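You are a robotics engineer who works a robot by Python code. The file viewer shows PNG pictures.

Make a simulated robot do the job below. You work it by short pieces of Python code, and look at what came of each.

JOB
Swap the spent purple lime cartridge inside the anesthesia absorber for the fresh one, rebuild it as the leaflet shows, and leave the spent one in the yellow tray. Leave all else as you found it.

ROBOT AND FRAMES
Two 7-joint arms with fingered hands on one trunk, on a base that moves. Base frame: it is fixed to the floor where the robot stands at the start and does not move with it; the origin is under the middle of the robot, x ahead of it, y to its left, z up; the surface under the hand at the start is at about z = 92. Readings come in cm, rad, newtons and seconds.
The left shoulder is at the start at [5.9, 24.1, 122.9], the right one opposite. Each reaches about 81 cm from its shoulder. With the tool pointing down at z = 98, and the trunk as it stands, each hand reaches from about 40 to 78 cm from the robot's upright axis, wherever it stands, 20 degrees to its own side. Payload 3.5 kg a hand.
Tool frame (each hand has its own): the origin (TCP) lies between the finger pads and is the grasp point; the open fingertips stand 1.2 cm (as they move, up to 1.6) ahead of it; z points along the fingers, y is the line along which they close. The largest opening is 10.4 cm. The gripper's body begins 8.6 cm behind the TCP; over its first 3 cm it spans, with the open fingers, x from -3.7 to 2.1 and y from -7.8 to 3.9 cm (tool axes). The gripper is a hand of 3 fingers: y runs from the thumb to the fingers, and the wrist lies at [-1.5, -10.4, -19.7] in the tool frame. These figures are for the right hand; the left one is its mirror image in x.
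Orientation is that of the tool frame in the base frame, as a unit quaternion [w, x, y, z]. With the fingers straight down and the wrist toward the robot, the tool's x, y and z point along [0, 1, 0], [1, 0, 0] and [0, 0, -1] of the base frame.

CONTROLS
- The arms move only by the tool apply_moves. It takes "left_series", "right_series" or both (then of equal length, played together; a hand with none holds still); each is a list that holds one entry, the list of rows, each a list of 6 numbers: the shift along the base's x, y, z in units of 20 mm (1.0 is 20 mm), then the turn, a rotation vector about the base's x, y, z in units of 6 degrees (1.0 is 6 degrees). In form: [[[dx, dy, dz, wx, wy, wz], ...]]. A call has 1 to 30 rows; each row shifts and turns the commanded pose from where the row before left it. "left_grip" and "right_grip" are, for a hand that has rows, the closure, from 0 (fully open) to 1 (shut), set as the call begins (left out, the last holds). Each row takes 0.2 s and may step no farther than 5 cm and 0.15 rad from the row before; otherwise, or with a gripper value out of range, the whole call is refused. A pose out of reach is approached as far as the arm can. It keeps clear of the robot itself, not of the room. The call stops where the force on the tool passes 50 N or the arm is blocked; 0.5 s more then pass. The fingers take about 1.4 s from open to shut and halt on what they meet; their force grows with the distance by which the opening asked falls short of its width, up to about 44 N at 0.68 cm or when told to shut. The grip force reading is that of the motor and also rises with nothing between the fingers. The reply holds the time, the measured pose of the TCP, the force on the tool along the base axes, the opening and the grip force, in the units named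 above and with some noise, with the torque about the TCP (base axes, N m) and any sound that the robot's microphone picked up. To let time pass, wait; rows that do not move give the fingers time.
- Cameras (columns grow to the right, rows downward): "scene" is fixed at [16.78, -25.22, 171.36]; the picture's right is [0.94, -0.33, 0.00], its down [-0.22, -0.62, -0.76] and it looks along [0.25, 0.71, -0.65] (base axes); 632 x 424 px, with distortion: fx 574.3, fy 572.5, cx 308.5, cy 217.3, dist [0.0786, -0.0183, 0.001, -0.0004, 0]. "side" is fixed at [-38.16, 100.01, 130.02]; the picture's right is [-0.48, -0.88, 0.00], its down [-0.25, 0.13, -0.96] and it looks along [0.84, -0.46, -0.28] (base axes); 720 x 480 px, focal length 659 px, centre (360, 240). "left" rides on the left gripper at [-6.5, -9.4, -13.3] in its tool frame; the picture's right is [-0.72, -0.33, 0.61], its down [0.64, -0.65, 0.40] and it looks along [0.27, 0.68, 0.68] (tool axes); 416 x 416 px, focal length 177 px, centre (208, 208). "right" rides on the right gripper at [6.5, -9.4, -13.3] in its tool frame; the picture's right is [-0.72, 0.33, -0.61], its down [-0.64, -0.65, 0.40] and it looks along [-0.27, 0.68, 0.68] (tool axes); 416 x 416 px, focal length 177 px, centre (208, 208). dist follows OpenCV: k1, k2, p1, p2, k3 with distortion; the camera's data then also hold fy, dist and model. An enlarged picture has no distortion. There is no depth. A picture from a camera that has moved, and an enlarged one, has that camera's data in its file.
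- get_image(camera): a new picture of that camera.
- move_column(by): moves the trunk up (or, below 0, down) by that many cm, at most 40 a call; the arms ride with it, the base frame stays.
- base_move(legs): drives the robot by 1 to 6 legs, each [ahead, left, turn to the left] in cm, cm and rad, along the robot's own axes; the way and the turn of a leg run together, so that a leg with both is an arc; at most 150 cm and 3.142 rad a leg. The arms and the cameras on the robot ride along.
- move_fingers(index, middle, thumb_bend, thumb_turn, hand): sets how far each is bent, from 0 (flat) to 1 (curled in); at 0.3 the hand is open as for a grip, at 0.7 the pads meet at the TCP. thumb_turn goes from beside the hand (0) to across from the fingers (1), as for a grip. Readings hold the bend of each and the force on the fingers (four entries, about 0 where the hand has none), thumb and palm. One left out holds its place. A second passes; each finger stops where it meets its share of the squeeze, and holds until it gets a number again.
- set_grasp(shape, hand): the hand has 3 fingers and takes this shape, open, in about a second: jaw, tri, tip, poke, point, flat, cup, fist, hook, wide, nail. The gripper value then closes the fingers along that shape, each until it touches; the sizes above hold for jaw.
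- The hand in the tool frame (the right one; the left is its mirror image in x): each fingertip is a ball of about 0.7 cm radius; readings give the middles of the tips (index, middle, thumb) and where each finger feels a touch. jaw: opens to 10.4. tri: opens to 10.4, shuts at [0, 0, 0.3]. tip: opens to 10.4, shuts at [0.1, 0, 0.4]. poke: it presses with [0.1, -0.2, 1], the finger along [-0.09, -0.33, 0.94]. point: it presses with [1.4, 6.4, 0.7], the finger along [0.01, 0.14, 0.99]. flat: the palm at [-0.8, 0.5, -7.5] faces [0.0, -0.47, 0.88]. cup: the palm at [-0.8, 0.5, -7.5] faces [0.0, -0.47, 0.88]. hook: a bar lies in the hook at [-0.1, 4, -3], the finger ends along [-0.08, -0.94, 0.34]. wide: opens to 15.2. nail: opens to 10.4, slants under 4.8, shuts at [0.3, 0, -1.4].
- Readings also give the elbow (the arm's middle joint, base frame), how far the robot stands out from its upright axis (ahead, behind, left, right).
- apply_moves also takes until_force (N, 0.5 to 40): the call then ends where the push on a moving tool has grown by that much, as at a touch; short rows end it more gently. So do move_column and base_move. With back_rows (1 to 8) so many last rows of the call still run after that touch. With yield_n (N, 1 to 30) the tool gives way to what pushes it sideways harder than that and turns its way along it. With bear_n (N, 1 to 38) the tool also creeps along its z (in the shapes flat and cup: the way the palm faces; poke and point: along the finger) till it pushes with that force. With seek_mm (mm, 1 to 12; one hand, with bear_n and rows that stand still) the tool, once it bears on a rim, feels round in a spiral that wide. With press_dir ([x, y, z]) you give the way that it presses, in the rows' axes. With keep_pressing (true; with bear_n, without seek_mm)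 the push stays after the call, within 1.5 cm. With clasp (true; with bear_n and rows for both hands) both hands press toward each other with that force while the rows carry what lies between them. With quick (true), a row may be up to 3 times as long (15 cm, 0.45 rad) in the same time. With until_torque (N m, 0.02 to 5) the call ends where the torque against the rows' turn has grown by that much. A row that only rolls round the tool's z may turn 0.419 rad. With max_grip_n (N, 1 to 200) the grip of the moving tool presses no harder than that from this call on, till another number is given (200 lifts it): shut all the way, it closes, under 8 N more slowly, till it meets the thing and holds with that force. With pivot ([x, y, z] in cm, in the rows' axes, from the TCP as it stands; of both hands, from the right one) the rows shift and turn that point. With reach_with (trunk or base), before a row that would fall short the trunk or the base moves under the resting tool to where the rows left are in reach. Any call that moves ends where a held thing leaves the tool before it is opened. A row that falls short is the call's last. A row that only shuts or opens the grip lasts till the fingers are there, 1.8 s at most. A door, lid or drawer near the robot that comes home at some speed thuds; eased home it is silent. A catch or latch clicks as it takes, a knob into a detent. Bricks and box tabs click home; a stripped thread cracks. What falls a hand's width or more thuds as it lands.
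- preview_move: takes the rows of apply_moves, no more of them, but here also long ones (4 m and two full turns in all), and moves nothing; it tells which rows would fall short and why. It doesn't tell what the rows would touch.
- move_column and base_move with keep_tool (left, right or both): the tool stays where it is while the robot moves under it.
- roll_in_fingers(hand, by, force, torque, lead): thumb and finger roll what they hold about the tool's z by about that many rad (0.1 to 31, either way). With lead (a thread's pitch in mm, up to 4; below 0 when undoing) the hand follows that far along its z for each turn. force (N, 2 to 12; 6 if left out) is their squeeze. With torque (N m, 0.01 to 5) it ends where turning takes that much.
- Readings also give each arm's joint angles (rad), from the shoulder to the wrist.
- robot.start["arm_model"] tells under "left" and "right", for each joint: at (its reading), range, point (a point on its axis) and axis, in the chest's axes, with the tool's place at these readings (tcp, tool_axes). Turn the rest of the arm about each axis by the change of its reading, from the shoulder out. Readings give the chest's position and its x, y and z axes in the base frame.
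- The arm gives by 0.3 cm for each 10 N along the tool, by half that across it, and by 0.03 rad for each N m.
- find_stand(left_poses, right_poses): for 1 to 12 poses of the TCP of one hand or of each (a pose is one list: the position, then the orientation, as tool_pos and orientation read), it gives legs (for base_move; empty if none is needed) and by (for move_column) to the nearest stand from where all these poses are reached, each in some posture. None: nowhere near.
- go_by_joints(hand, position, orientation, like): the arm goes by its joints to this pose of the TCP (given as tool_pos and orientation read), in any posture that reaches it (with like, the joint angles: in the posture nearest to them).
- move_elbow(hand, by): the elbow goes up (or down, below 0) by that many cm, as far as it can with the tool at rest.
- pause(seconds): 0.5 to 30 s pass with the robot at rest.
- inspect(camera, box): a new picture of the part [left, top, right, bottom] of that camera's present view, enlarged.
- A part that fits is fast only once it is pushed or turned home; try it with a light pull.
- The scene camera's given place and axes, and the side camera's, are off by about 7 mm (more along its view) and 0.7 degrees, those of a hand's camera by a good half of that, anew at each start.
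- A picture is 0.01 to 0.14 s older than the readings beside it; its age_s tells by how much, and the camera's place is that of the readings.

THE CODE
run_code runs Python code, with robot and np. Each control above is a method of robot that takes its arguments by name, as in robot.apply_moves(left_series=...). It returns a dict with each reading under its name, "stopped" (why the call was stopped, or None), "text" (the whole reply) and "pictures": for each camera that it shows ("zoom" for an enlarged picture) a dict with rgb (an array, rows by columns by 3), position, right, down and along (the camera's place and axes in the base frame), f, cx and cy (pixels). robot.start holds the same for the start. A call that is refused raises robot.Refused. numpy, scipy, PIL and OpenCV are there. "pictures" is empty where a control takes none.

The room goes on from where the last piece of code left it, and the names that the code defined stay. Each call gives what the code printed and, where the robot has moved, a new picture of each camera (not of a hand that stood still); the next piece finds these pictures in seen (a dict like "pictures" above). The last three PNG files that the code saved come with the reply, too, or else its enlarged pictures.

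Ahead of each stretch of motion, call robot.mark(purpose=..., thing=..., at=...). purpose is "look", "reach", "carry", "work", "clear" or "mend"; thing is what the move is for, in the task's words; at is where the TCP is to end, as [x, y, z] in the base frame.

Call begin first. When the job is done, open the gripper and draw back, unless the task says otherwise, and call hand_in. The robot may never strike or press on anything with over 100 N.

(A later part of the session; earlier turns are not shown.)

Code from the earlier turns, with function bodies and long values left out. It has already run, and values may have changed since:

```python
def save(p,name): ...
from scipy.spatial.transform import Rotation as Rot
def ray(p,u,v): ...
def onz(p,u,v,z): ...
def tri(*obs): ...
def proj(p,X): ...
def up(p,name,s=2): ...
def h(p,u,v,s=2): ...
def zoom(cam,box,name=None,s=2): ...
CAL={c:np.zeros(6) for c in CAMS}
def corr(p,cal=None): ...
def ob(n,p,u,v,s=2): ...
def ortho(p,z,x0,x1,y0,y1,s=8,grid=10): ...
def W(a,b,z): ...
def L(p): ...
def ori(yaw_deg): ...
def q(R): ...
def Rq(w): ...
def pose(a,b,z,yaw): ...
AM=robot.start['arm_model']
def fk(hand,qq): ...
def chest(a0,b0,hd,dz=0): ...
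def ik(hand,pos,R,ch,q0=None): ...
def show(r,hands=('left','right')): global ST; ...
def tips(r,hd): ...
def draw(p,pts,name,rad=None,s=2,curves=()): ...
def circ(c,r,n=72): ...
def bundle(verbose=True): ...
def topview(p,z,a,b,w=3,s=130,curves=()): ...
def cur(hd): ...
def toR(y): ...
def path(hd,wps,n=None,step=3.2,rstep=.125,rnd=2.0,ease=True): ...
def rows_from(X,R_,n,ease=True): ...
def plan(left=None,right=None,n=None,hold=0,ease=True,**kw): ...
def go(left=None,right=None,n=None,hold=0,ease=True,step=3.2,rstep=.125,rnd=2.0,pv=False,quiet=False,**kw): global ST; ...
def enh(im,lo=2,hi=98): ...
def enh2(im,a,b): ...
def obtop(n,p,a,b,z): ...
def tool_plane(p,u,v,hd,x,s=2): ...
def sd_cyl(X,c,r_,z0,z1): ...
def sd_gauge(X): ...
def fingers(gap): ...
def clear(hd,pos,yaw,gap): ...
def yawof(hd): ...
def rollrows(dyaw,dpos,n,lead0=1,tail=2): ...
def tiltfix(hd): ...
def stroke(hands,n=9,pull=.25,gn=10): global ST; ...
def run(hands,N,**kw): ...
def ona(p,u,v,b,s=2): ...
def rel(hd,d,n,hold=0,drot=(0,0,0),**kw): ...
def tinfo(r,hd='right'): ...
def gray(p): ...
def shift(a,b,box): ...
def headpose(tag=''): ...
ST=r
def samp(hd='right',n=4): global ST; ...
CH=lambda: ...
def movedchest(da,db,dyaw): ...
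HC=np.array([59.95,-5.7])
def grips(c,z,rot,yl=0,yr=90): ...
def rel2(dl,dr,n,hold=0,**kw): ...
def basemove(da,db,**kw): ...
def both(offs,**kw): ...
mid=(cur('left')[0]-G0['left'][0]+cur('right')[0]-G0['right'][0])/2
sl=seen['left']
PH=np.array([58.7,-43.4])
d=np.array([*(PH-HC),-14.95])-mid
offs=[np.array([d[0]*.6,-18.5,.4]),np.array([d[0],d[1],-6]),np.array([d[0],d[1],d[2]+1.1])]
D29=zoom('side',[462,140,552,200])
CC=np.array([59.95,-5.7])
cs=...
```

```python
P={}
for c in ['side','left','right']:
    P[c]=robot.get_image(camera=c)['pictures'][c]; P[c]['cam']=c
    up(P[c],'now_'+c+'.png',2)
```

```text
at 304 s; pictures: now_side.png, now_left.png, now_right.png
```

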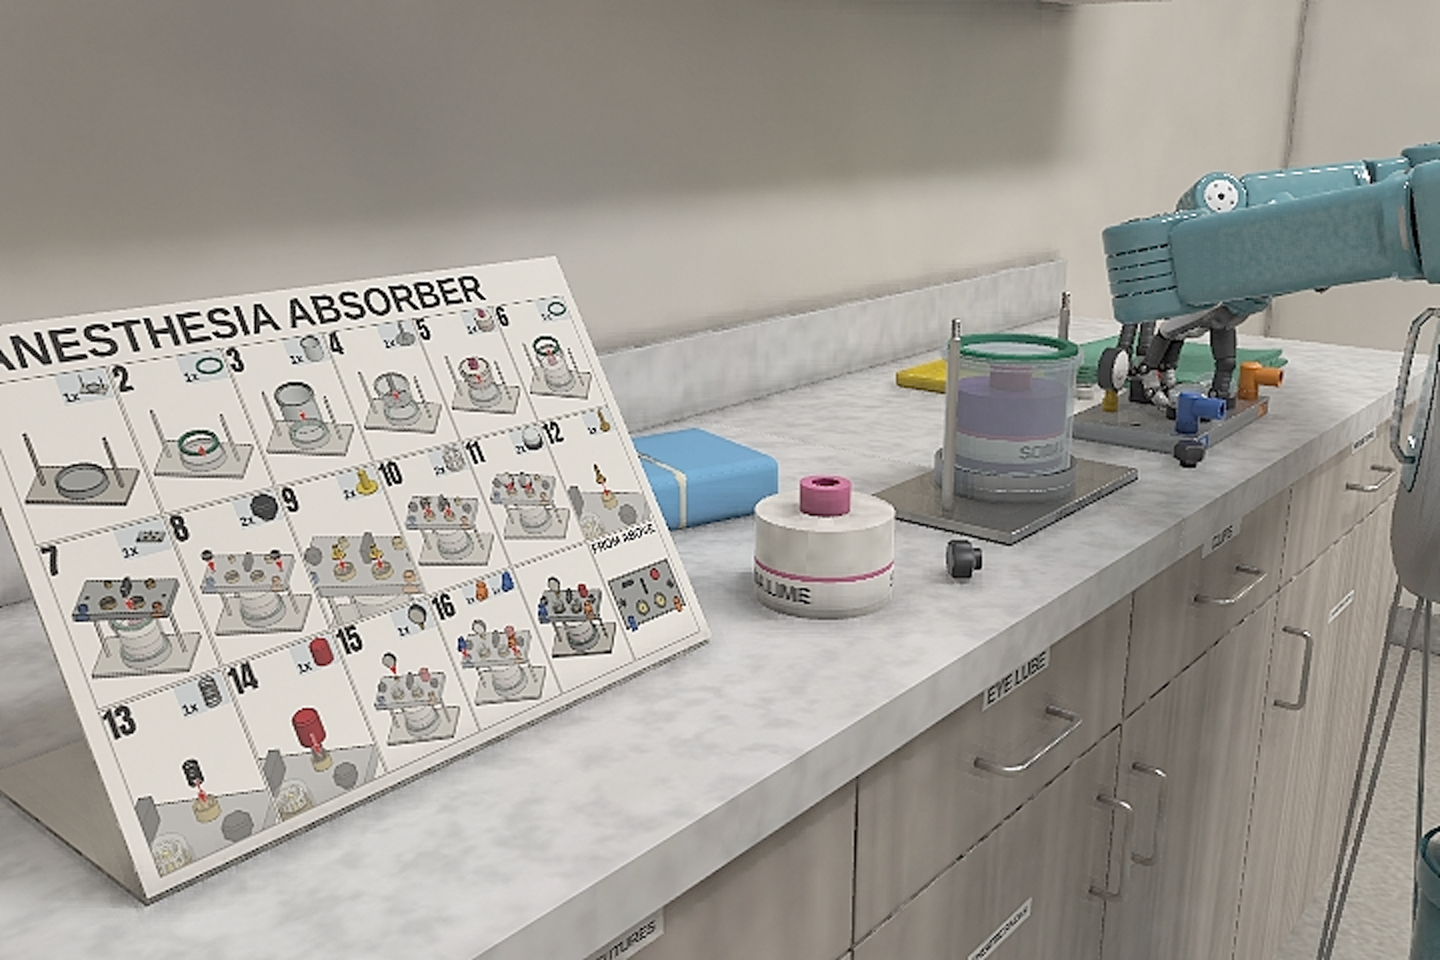

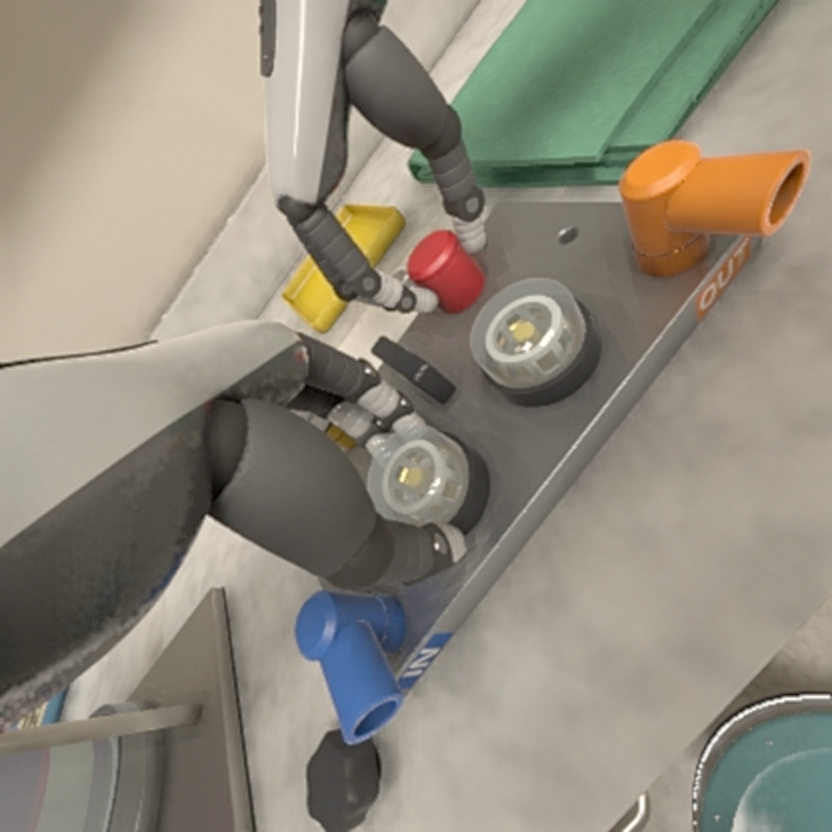

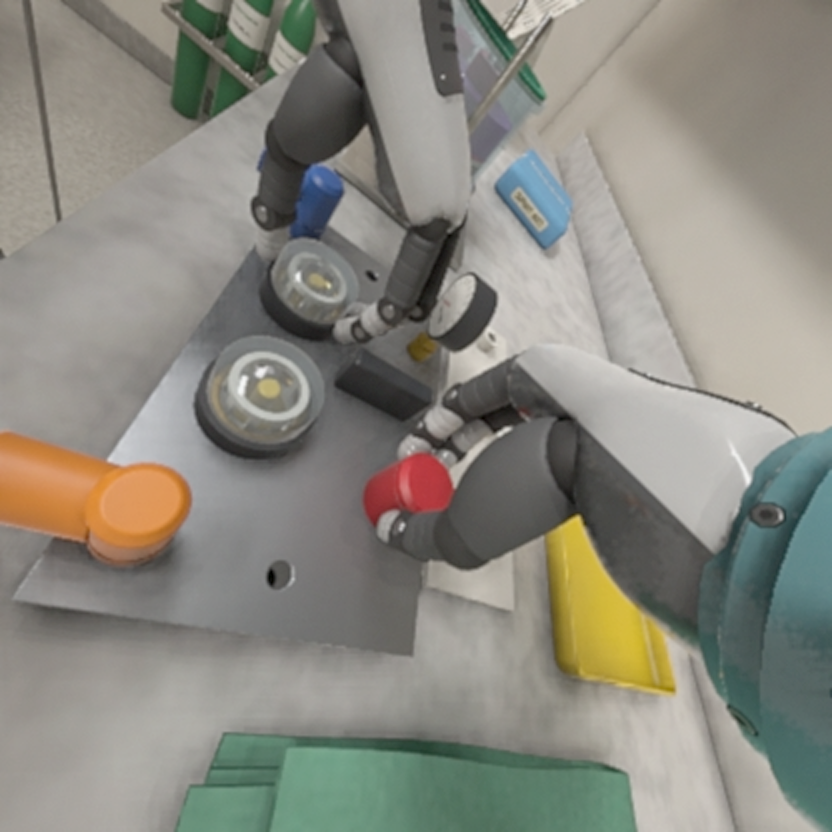

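```python
D30=zoom('side',[450,135,570,275],'D30.png',2)
D31=zoom('side',[160,135,320,260],'D31.png',2)
D32=zoom('side',[455,255,515,300],'D32.png',2)
print(CAL)
```

```text
{'scene': array([-0.  ,  0.62, -0.01, -0.01, -0.01,  0.  ]), 'side': array([ 0.25, -0.43, -0.65, -0.01, -0.01,  0.  ]), 'left': array([ 0.26,  0.02,  0.79, -0.  , -0.  , -0.  ]), 'right': array([-0.29, -0.38, -1.05, -0.  , -0.  ,  0.  ])}
at 304 s; pictures: D30.png, D31.png, D32.png
```

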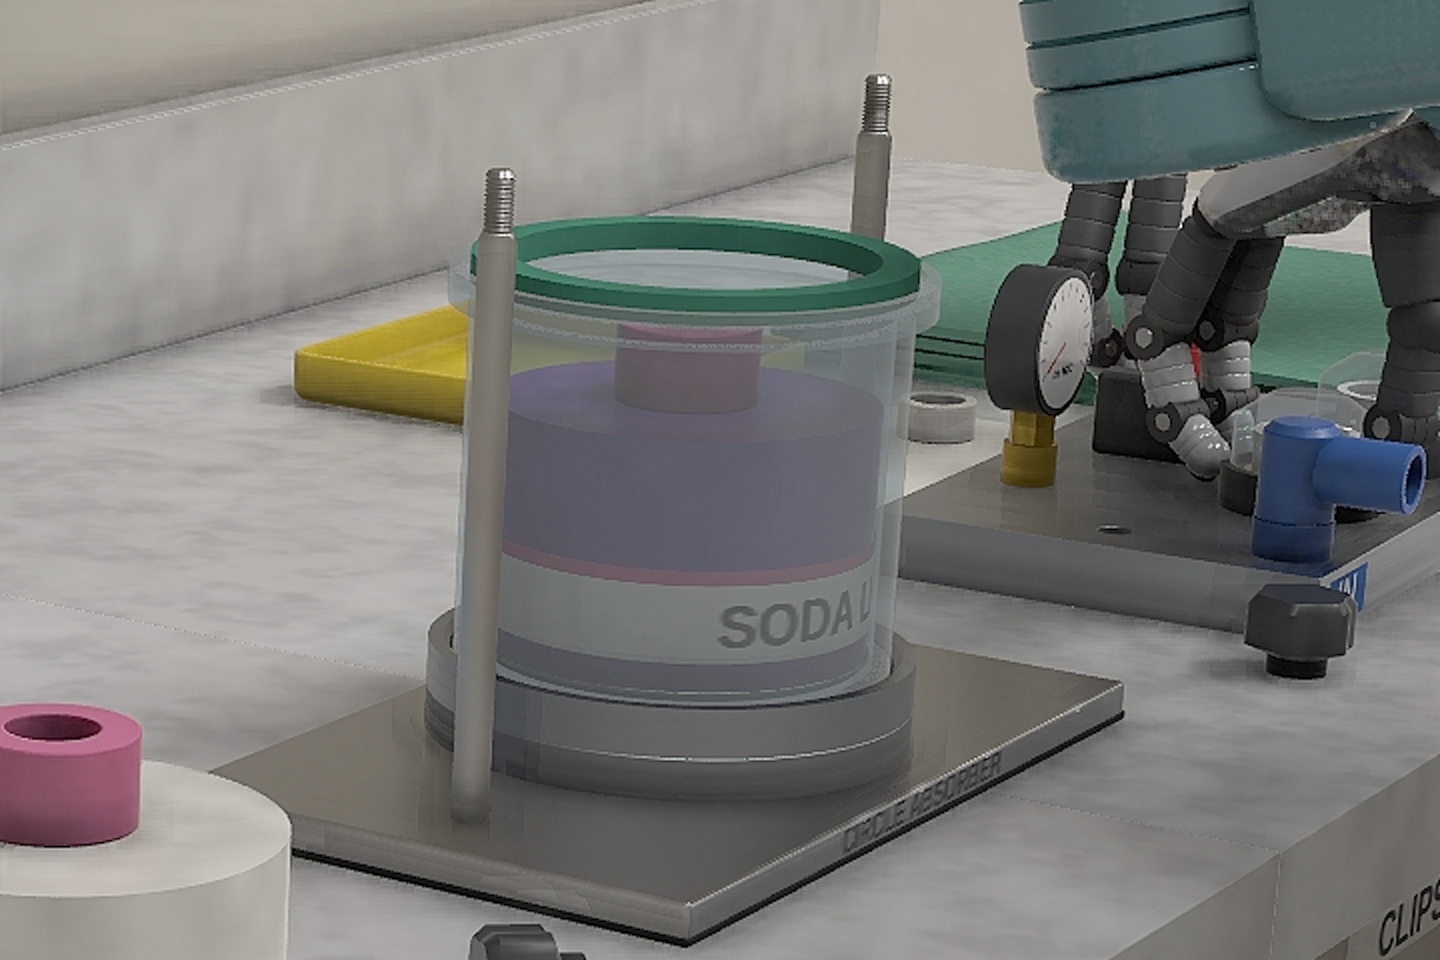

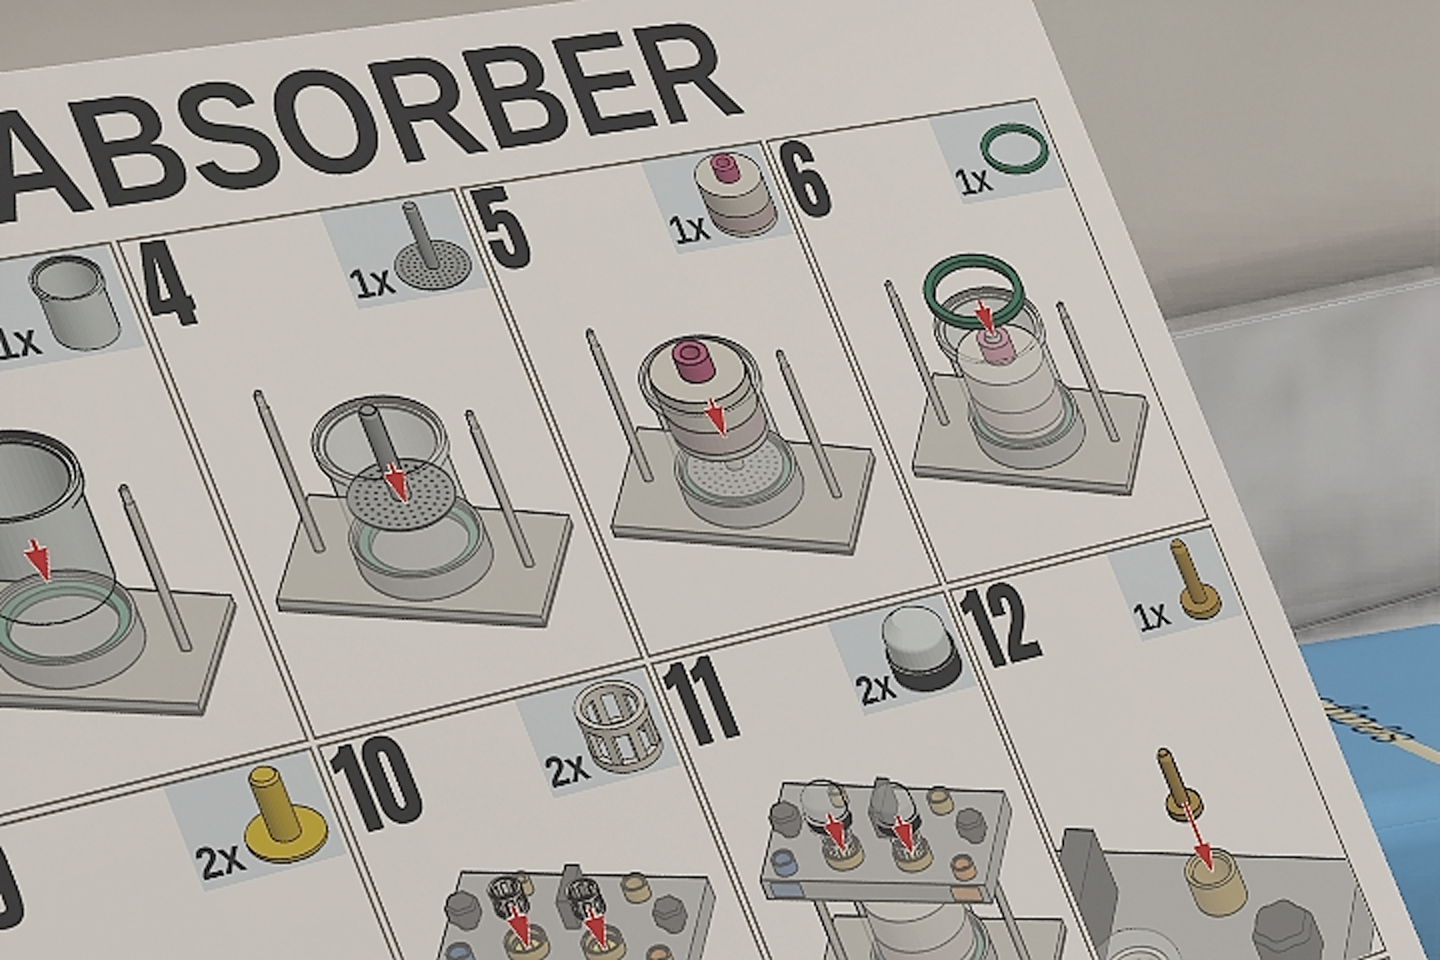

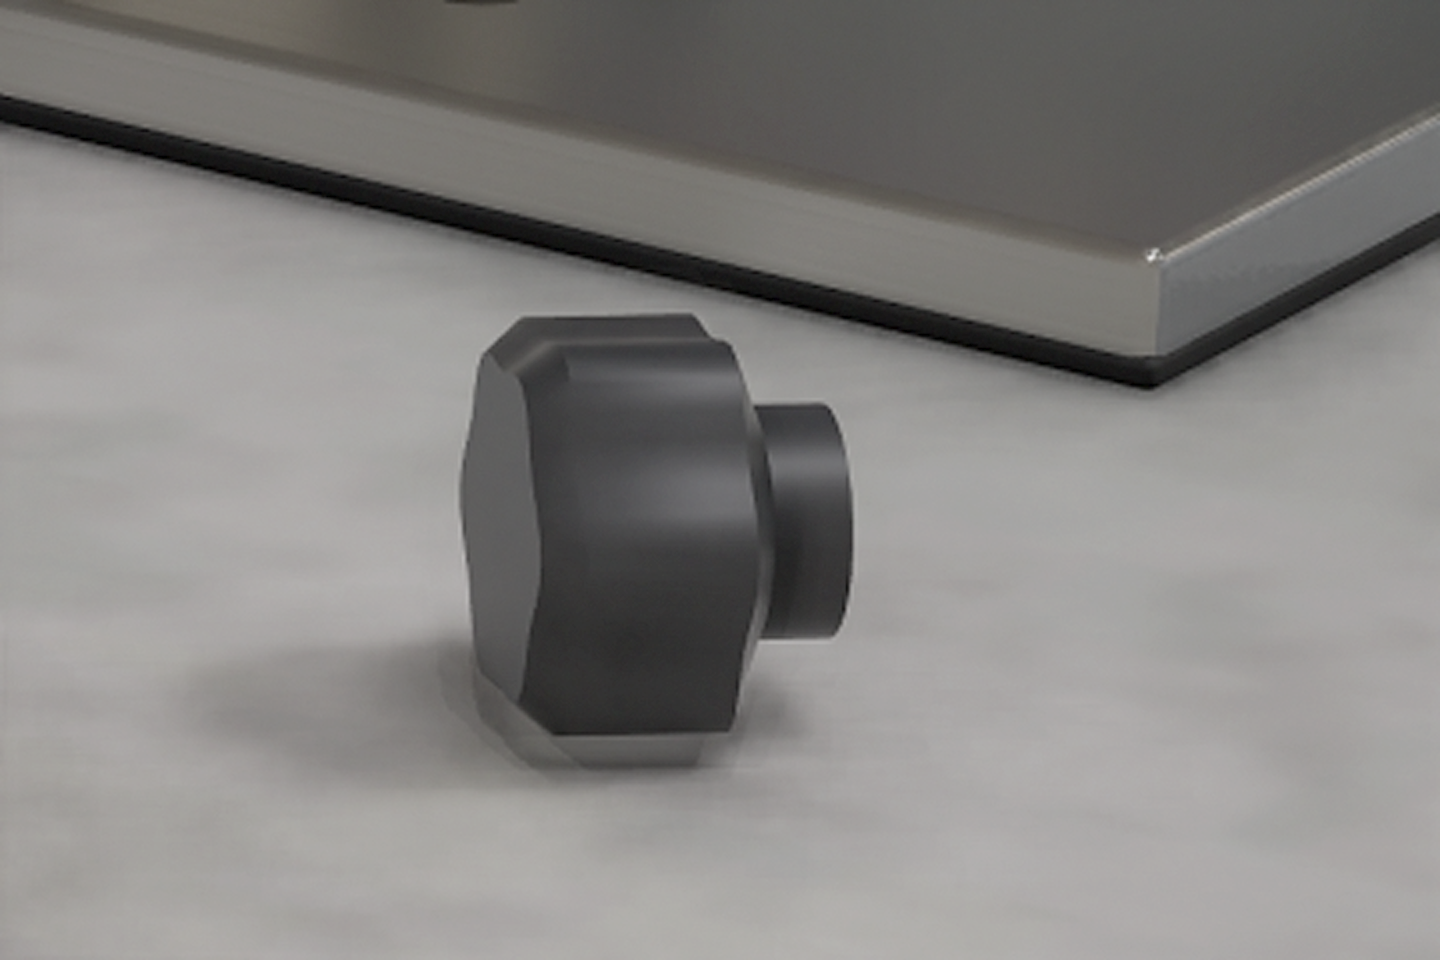

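```python
E1=zoom('right',[115,85,215,185],'E1.png',2)
E2=zoom('left',[130,70,260,200],'E2.png',2)
E3=zoom('side',[485,150,550,193],'E3.png',2)
```

```text
at 304 s; pictures: E1.png, E2.png, E3.png
```

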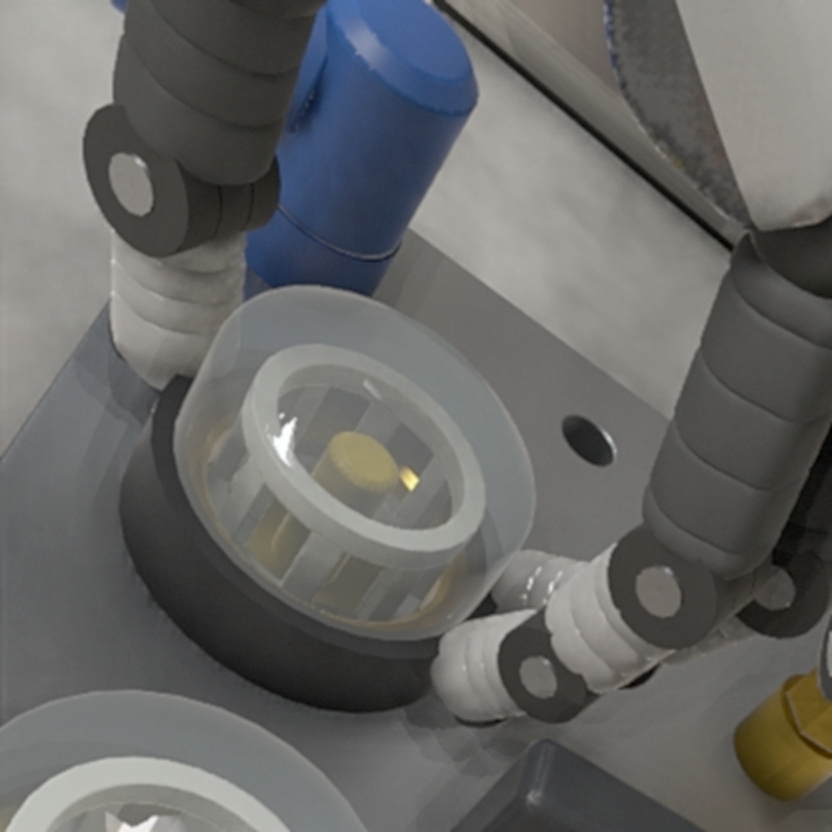

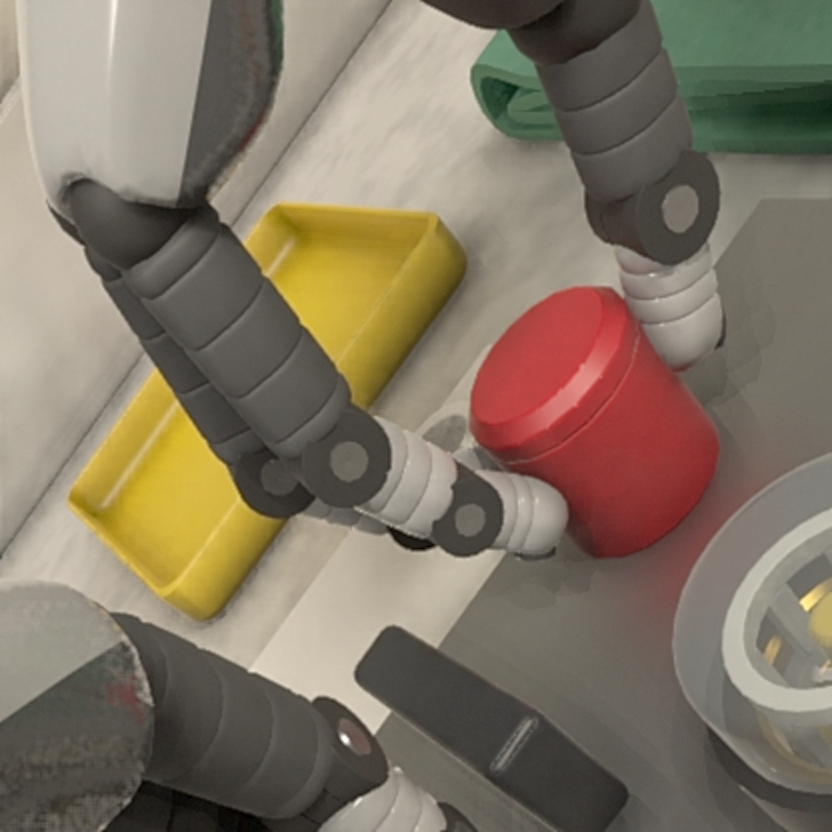

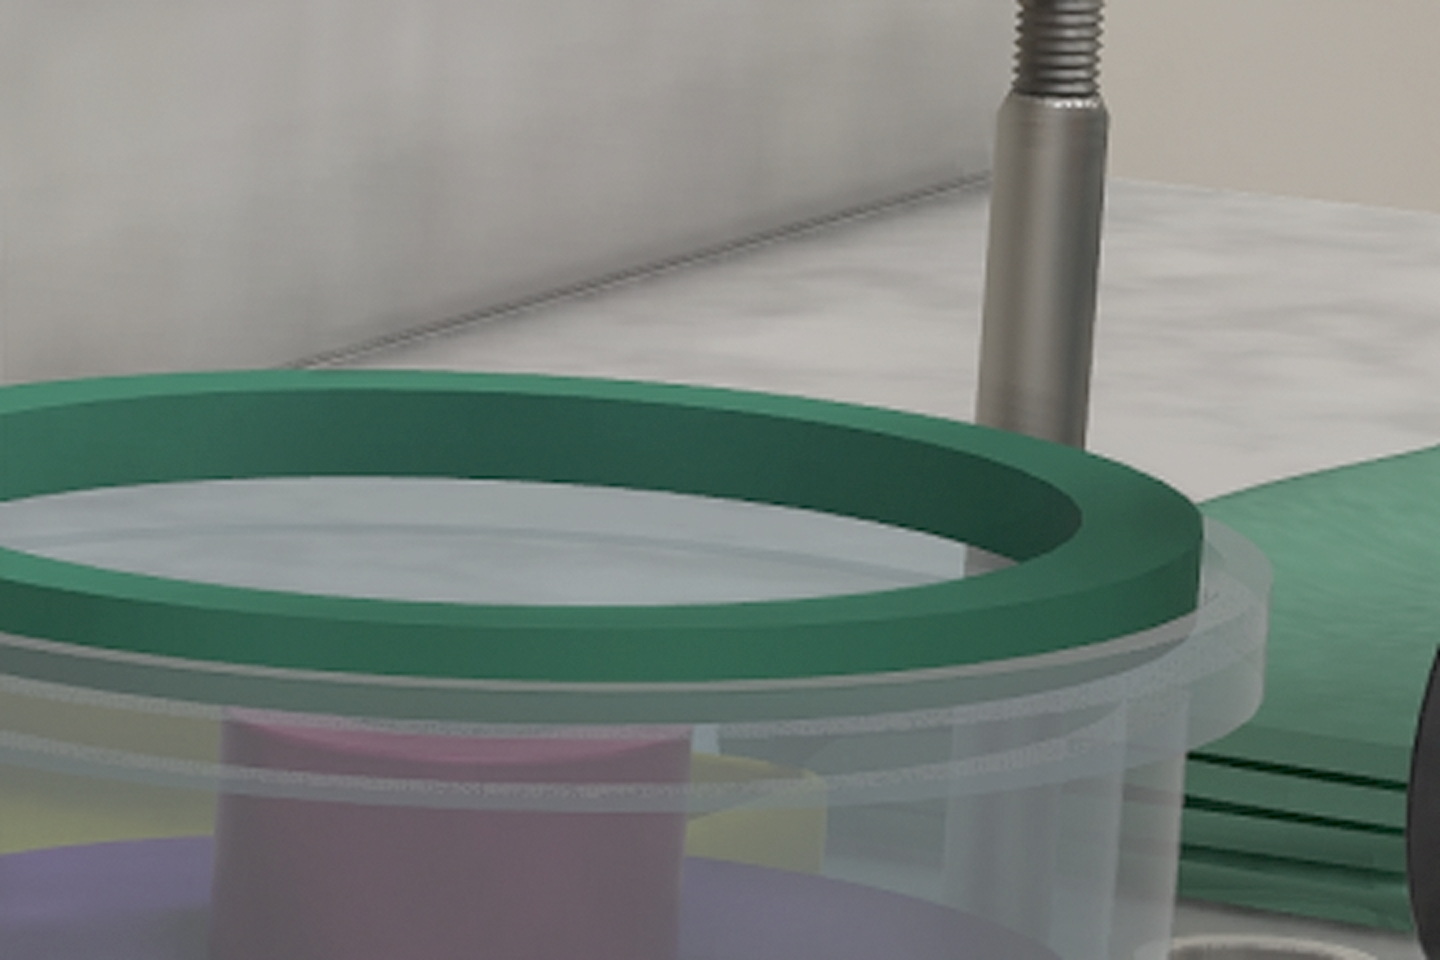

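```python
def totool(hd,X):
    R=Rq(ST[hd+'_orientation']); return R.inv().apply(np.array(X)-np.array(ST[hd+'_tool_pos']))
def onx(hd,p,u,v,x,s=2):
    o,d=ray(corr(p),(u+.5)/s-.5,(v+.5)/s-.5); R=Rq(ST[hd+'_orientation']).inv()
    o=R.apply(o-np.array(ST[hd+'_tool_pos'])); d=R.apply(d); return np.round(o+d*(x-o[0])/d[0],2)
print('cam in left tool',totool('left',E1['position']),totool('left',D30['position']),'in right tool',totool('right',E2['position']))
print('left hand from right cam')
for nm,(u,v),x in [('DIP',(539,677),-1.7),('PIP',(658,591),-1.7),('thumbIP',(130,184),-.9),('tip',(470,660),-.96)]:
    print(nm,onx('left',E1,u,v,x))
print('left hand from side cam')
for nm,(u,v),x in [('DIP',(1163,425),1.65),('PIP',(1143,339),1.7),('thumbIP',(1383,427),.7),('tip',(1213,460),.9),('nail',(1210,480),.9),('MCP',(1205,225),1.2)]:
    print(nm,onx('left',D30,u,v,x))
print('right hand from left cam')
for nm,(u,v),x in [('DIP',(469,520),-1.6),('PIP',(349,460),-1.7),('thumbIP',(680,208),-.7),('tip',(532,515),-.88),('nail',(553,555),-.88),('ttip',(680,330),.13),('tnail',(722,345),.13),('MCP',(120,225),-1.)]:
    print(nm,onx('right',E2,u,v,x))
draw(E2,list(tips(ST,'right')),'E2o.png',rad=.7)
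draw(E1,list(tips(ST,'left')),'E1o.png',rad=.7)
draw(D30,list(tips(ST,'left')),'D30o.png',rad=.7,curves=[circ(W(59.97,-5.7,106.9),6.1),circ(W(59.97,-5.7,106.9),5.0),circ(W(59.97,-5.7,106.35),6.75),circ(W(59.97,-5.7,104.9),2.0),circ(W(59.97,-5.7,102.7),2.0),circ(W(59.97,-5.7,102.7),5.35)])
```

```text
cam in left tool [-16.77   4.48 -14.4 ] [127.45 -89.9  -33.63] in right tool [ 20.42   0.79 -12.65]
left hand from right cam
DIP [-1.7   3.92 -1.27]
PIP [-1.7   4.29 -3.68]
thumbIP [-0.9  -3.57 -1.98]
tip [-0.96  3.06  0.04]
left hand from side cam
DIP [ 1.65  4.34 -0.48]
PIP [ 1.7   5.42 -3.26]
thumbIP [ 0.7  -3.45 -1.7 ]
tip [0.9  2.78 0.55]
nail [0.9  2.83 1.25]
MCP [ 1.2   3.72 -7.35]
right hand from left cam
DIP [-1.6   3.03  0.81]
PIP [-1.7   3.81 -1.98]
thumbIP [-0.7  -3.59 -1.04]
tip [-0.88  1.99  1.37]
nail [-0.88  2.25  2.44]
ttip [ 0.13 -2.28  0.2 ]
tnail [ 0.13 -2.74  1.07]
MCP [-1.    3.42 -7.68]
at 304 s; pictures: E2o.png, E1o.png, D30o.png
```

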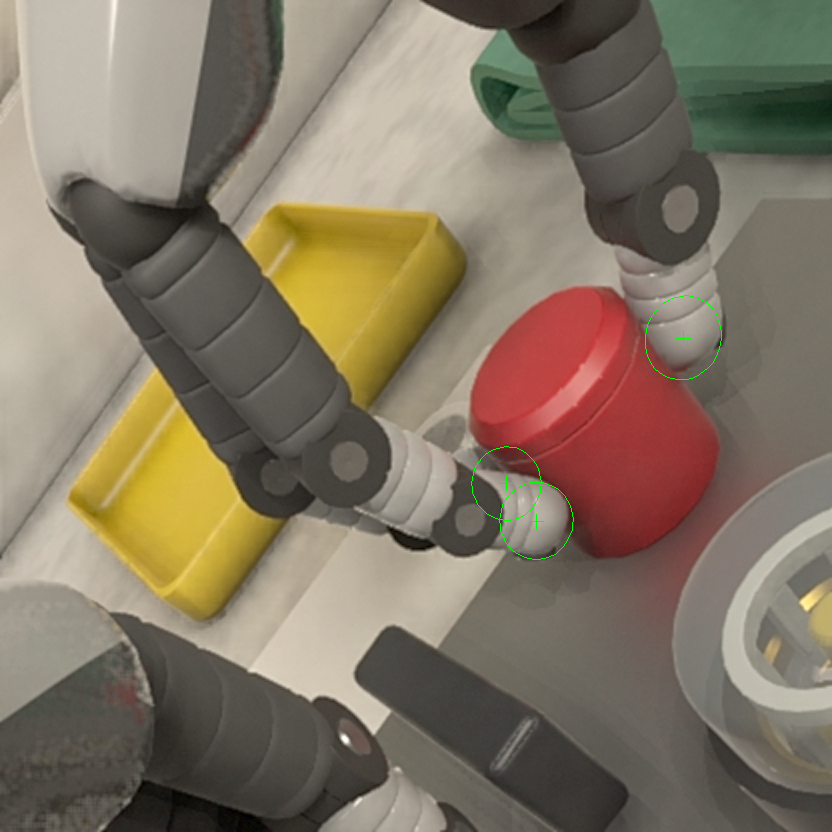

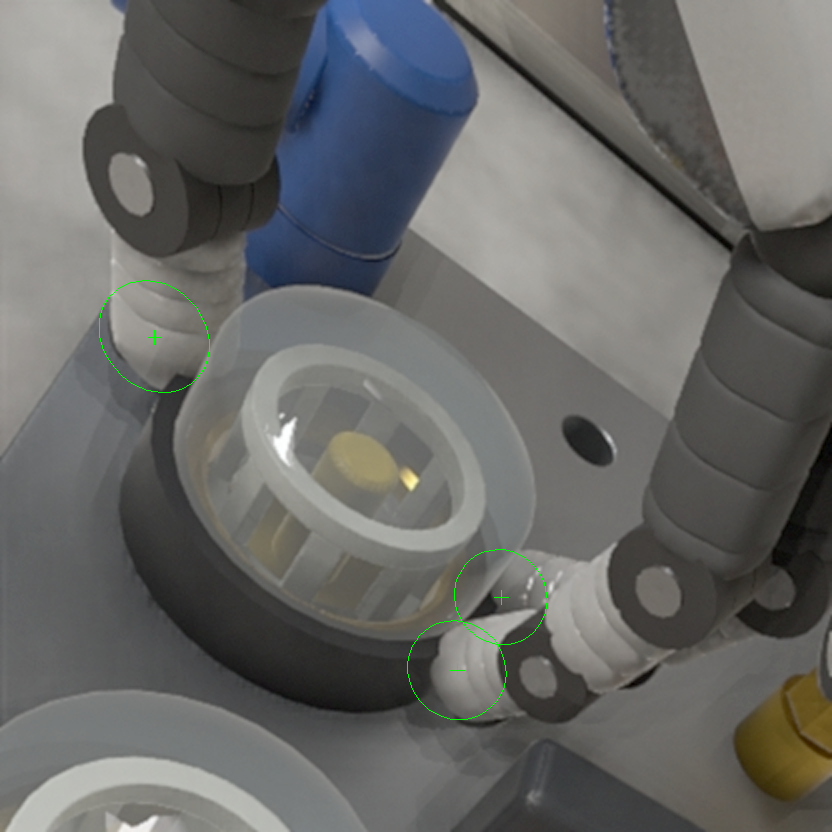

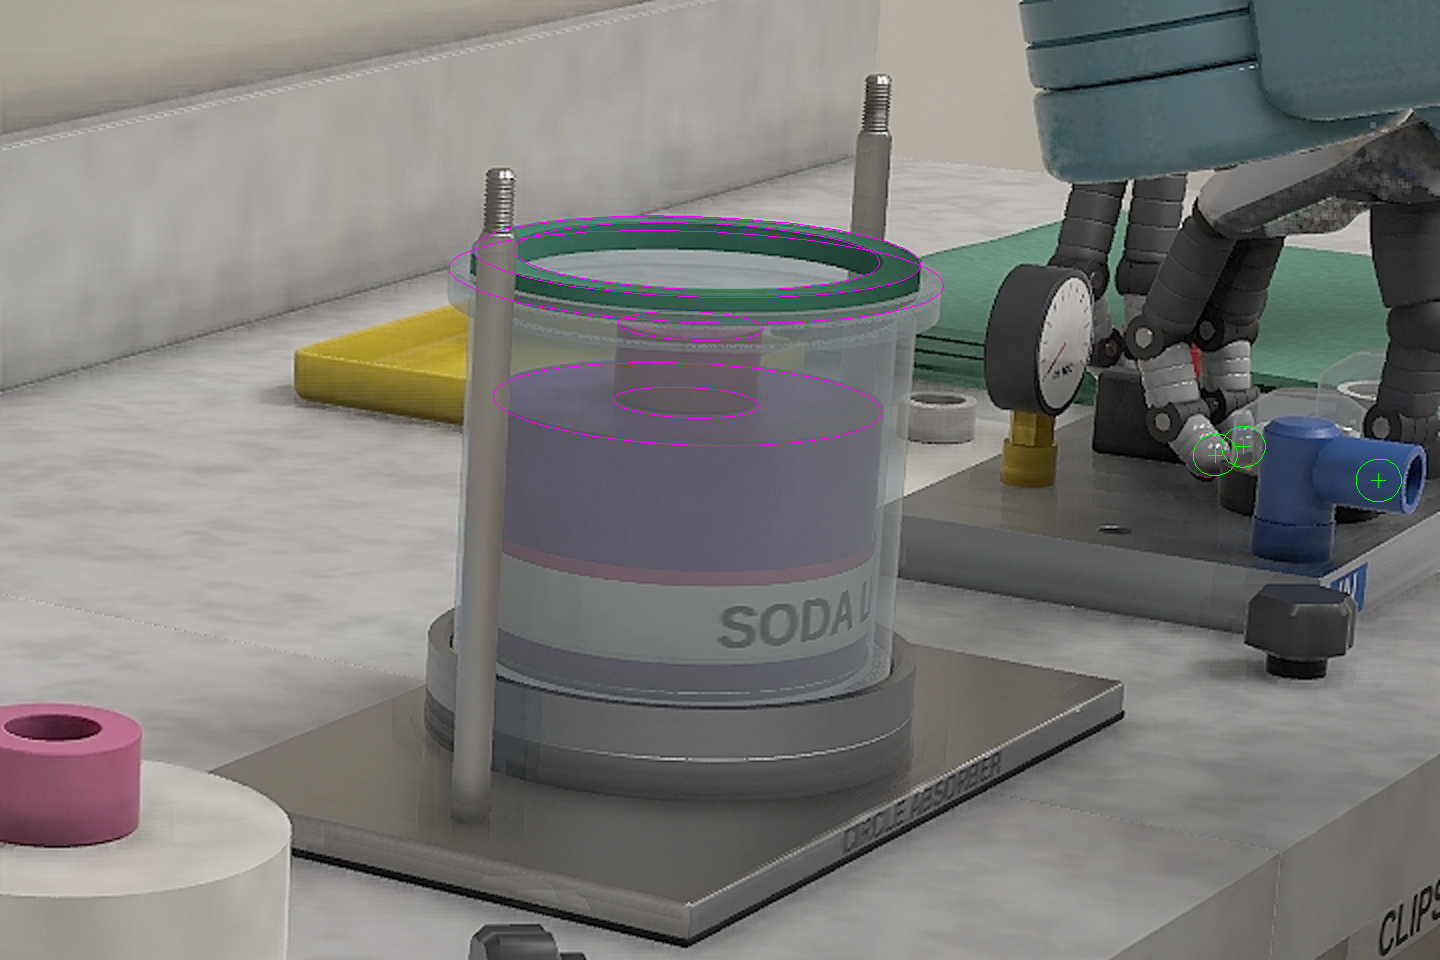

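```python
def orit(yaw,tilt):
    # tilt>0: the finger side (+y) goes down
    return ori(yaw)*Rot.from_rotvec([np.radians(tilt),0,0])
print(L(orit(0,4).apply([0,1,0])),L(orit(0,4).apply([0,0,1])))
print(AM['left']['range'],AM['right']['range'])
ch=CH()
for nm,hd,p,R in [('gasket','left',(54.45,-5.7,107.3),orit(0,4)),('gasket hi','left',(54.45,-5.7,113),orit(0,4)),('gasket-15','left',(54.6,-4.3,107.3),orit(-15,4)),
   ('park','left',(59.45,15.5,93.3),orit(0,4)),('fresh','left',(57.77,27.52,100.9),ori(0)),('fresh hi','left',(60,-5.7,118),ori(0)),('fresh in','left',(60,-5.7,104.6),ori(0)),
   ('hub45','right',(60,-5.7,104.6),ori(45)),('hub60','right',(60,-5.7,104.6),ori(60)),('hub60hi','right',(60,-5.7,120),ori(60)),('hub75','right',(60,-5.7,104.6),ori(75)),('hub75hi','right',(60,-5.7,120),ori(75)),('tray60','right',(88.4,-48.9,101),ori(60)),('tray30','right',(88.4,-48.9,101),ori(30))]:
    o=ik(hd,W(*p),R,ch,ST[hd+'_joint angles']); print(nm,np.round(o[0],2),'err %.2f %.3f margin %.2f'%o[1:4],o[4])
pl,_=cur('left'); pr_,_=cur('right')
go(left=[(pl[0],pl[1],105),(54.5,-25,113),(54.45,-8,113,orit(0,4)),(54.45,-5.7,107.3)],right=[(pr_[0],pr_[1],107)],pv=True,step=4.5);
```

```text
[ 1.   -0.   -0.07] [-0.07  0.   -1.  ]
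[[-1.15192, 2.96706], [-0.40143, 2.56563], [-2.56563, 2.56563], [0.03491, 2.51327], [-2.86234, 2.86234], [-2.00713, 2.00713], [-3.00197, 3.00197]] [[-1.15192, 2.96706], [-0.40143, 2.56563], [-2.56563, 2.56563], [0.03491, 2.51327], [-2.86234, 2.86234], [-2.00713, 2.00713], [-3.00197, 3.00197]]
gasket [ 1.83  0.97 -1.53  2.32  1.2  -1.45  1.26] err 0.00 0.000 margin 0.19 [ 33.73  21.15 125.45]
gasket hi [ 2.03  0.95 -1.53  2.26  1.39 -1.48  1.21] err 0.00 0.000 margin 0.26 [ 33.29  20.69 129.21]
gasket-15 [ 1.64  1.06 -1.32  2.28  1.27 -1.36  0.85] err 0.00 0.000 margin 0.23 [ 31.44  22.66 122.45]
park [ 0.92  1.26 -0.94  1.82  1.09 -0.99  0.46] err 0.00 0.000 margin 0.69 [ 23.57  24.69 115.68]
fresh [ 0.91  1.44 -0.76  1.59  1.49 -0.96 -0.01] err 0.00 0.000 margin 0.92 [ 19.53  25.9  119.8 ]
fresh hi [ 2.08  0.85 -1.51  2.03  1.4  -1.47  1.08] err 0.00 0.000 margin 0.49 [ 35.1   18.83 131.05]
fresh in [ 1.64  0.9  -1.46  2.17  1.01 -1.39  1.18] err 0.00 0.000 margin 0.34 [ 35.66  19.99 121.95]
hub45 [ 1.7  -0.12 -1.53  1.36  1.09 -1.19  0.91] err 0.00 0.000 margin 0.28 [ 51.74 -42.04 123.04]
hub60 [ 1.67 -0.08 -1.49  1.33  1.22 -1.08  0.55] err 0.00 0.000 margin 0.32 [ 52.1  -43.13 122.27]
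hub60hi [ 2.04 -0.13 -1.45  1.13  1.62 -1.18  0.41] err 0.00 0.000 margin 0.27 [ 49.63 -41.9  133.05]
hub75 [ 1.65 -0.08 -1.46  1.24  1.42 -1.03  0.14] err 0.00 0.000 margin 0.32 [ 52.13 -43.25 121.77]
hub75hi [ 2.   -0.14 -1.42  1.02  1.78 -1.18  0.03] err 0.00 0.000 margin 0.26 [ 49.87 -41.62 132.16]
tray60 [ 1.64  0.23 -0.66  0.03  1.24 -1.3  -1.23] err 3.54 0.035 margin 0.00 [ 53.01 -56.27 119.97]
tray30 [ 1.47  0.41 -0.91  0.6   1.2  -1.11 -0.36] err 0.00 0.000 margin 0.56 [ 52.4  -58.52 118.22]
13 rows; every row is in reach
left fingertips at the last pose, as now bent (base frame): [[56.0, 14.8, 106.7], [55.1, 16.5, 106.8], [50.2, 13.5, 107.2]]
right fingertips at the last pose, as now bent (base frame): [[76.0, -20.9, 106.7], [77.8, -20.6, 106.7], [77.3, -25.0, 106.8]]
at 304 s; pictures: scene, side
```

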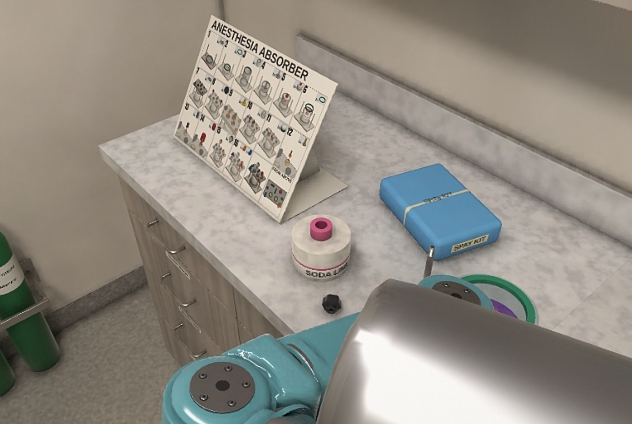

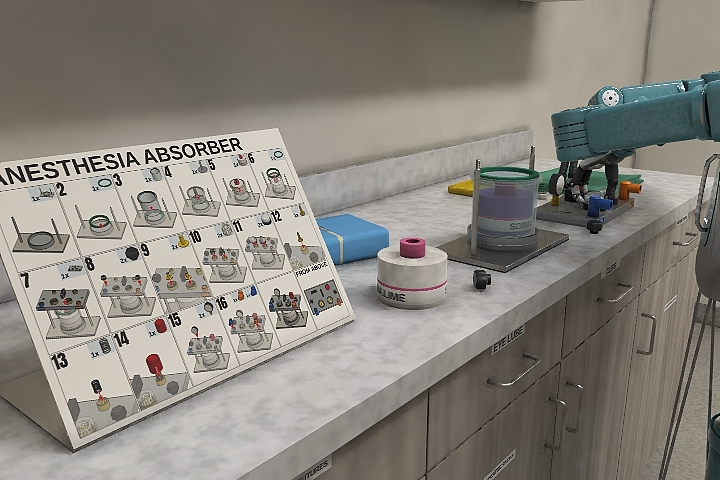

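```python
S30=zoom('scene',[295,280,370,330],'S30.png',2)
G2={hd:cur(hd) for hd in ('left','right')}
pl,_=cur('left'); pr_,_=cur('right')
robot.mark(purpose='clear',thing='absorber head',at=list(map(float,W(pl[0],pl[1],105))))
r=rel2((0,0,-.12),(0,0,-.12),1,hold=2,left_grip=.38,right_grip=.54)
```

```text
t 305.2 stopped: None
left L [ 54.95 -39.17  95.8 ] yaw -15.1 z [-0.001, 0.002, -1.0] F [-0.33 -0.3  -0.5 ] M [-0.01  0.    0.01] gap 6.01 gf 0.2 ff [0.1, 0.0, 0.0, 0.0, 0.0, 0.0]
   tips [[-0.96, 3.85, 0.36], [0.9, 3.74, 0.34], [-0.11, -3.85, 0.27]] q [1.43, -0.12, -1.6, 1.72, 0.69, -1.53, 1.46]
right L [ 63.42 -49.33  96.51] yaw 75.0 z [0.001, -0.004, -1.0] F [ 0.5   0.99 -0.7 ] M [-0.01 -0.02 -0.03] gap 3.99 gf 0.0 ff [0.0, 0.1, 0.0, 0.0, 0.0, 0.1]
   tips [[0.91, 2.8, 0.58], [-0.89, 2.87, 0.38], [0.13, -3.12, 0.28]] q [1.46, 1.17, -1.5, 1.81, 1.85, -0.94, -0.7]
  | left joints allow a turn about the tool's z of: [2.269, -0.698] / right joints allow a turn about the tool's z of: [3.142, -2.618] / stops so far: 1, the hardest at 89 N
   mean left [ 0.13 -0.2   1.07]
   mean right [-0.58  0.26  0.32]
at 305 s; pictures: scene, right, left, side, S30.png
```

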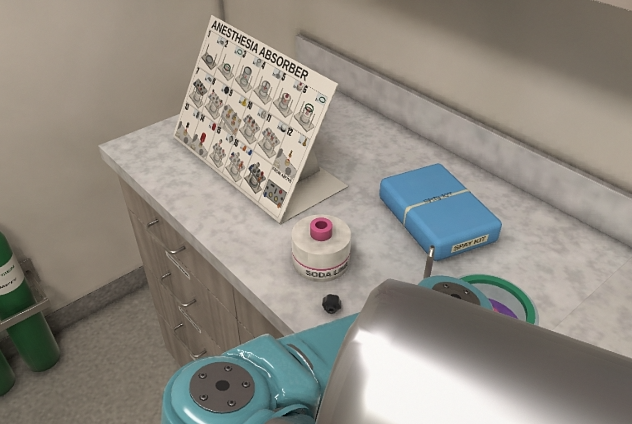

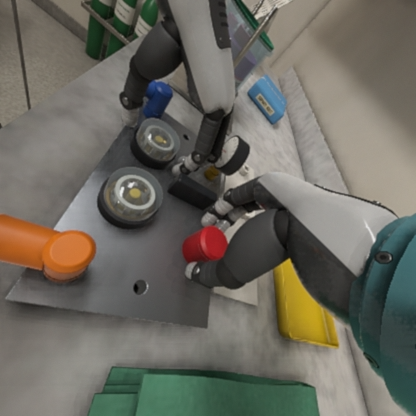

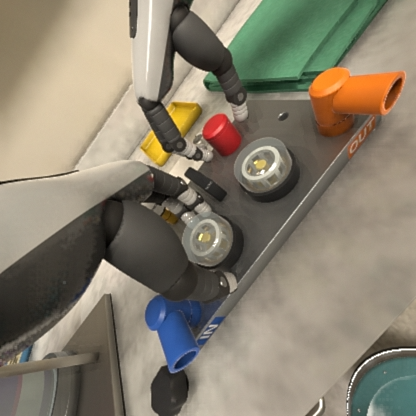

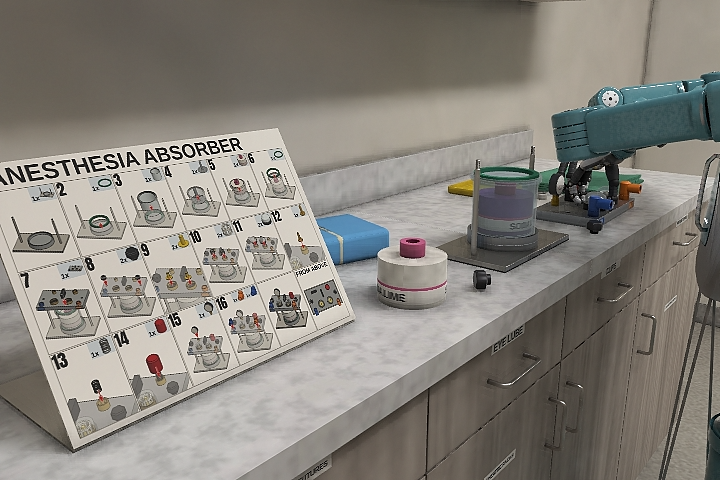

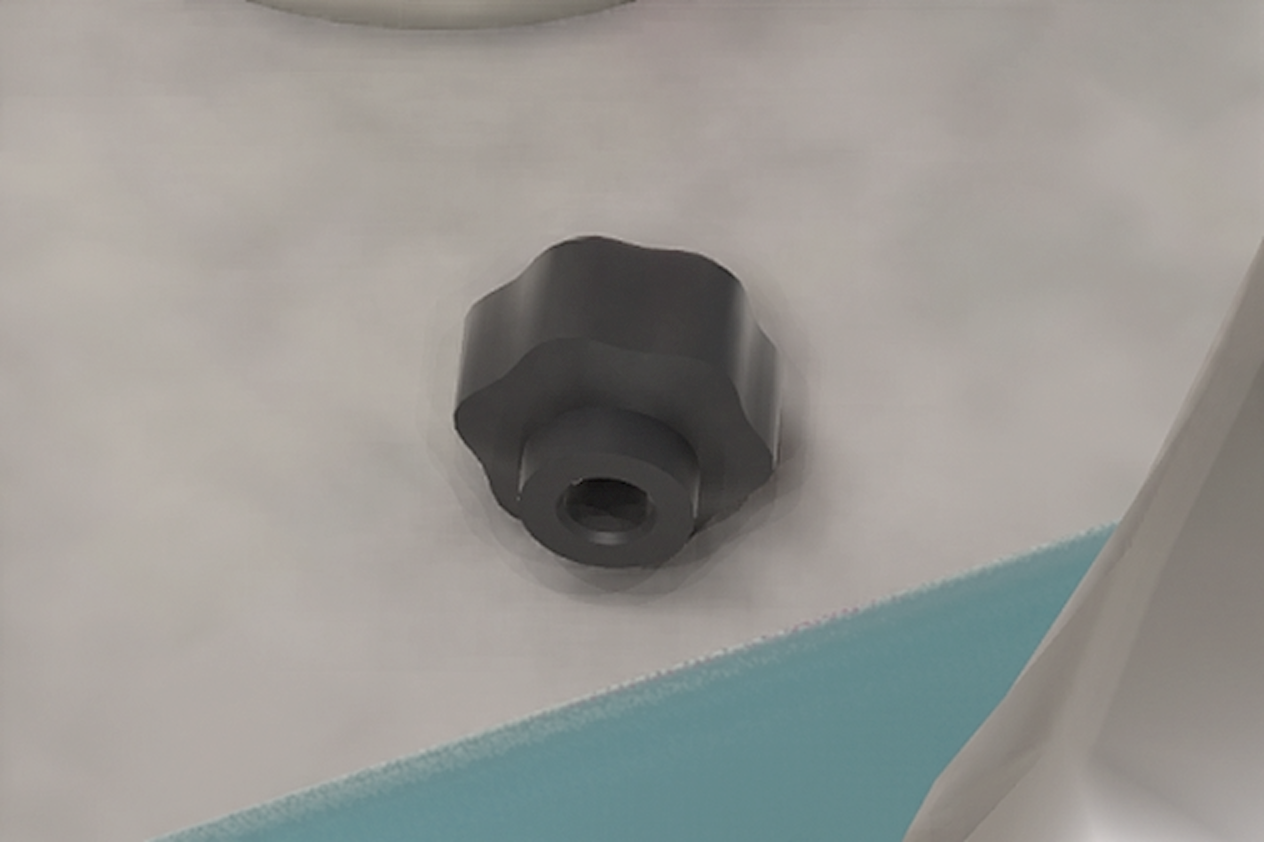

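```python
G2o={hd:cur(hd) for hd in ('left','right')}
P={c:dict(seen[c],cam=c) for c in ('left','right')}; L30,R40=P['left'],P['right']
pl,_=cur('left'); pr_,_=cur('right')
r=go(left=[(pl[0],pl[1],104.5)],right=[(pr_[0],pr_[1],106)],n=4,quiet=True)
print(r['stopped'],L(r['left_force']),L(r['right_force']))
if not r['stopped']:
    robot.mark(purpose='reach',thing='top gasket',at=list(map(float,W(54.45,-5.7,107.3))))
    r=go(left=[(54.3,-26,113.5,orit(-8,2)),(54.3,-10,113.5,orit(0,4)),(54.4,-5.7,109.5)],left_grip=.74,rnd=3,hold=1)
    D33=zoom('side',[470,130,570,197],'D33.png',2)
    L31=zoom('left',[100,150,300,350],'L31.png',2)
```

```text
None [-0.28  0.65 -0.1 ] [1.41 0.84 0.3 ]
t 310.5 stopped: None
left L [ 54.18  -5.76 109.14] yaw 0.1 z [-0.069, 0.001, -0.998] F [ 0.27  0.97 -0.5 ] M [ 0.01 -0.01  0.  ] gap 2.68 gf 0.1 ff [0.0, 0.0, 0.0, 0.0, 0.0, 0.0]
   tips [[-0.9, 2.06, 0.4], [0.9, 2.04, 0.43], [-0.04, -2.21, 0.33]] q [1.69, 0.94, -1.3, 2.31, 1.22, -1.58, 1.21]
  | left joints allow a turn about the tool's z of: [3.84, -2.443] / stops so far: 1, the hardest at 89 N
at 311 s; pictures: scene, right, left, side, D33.png, L31.png
```

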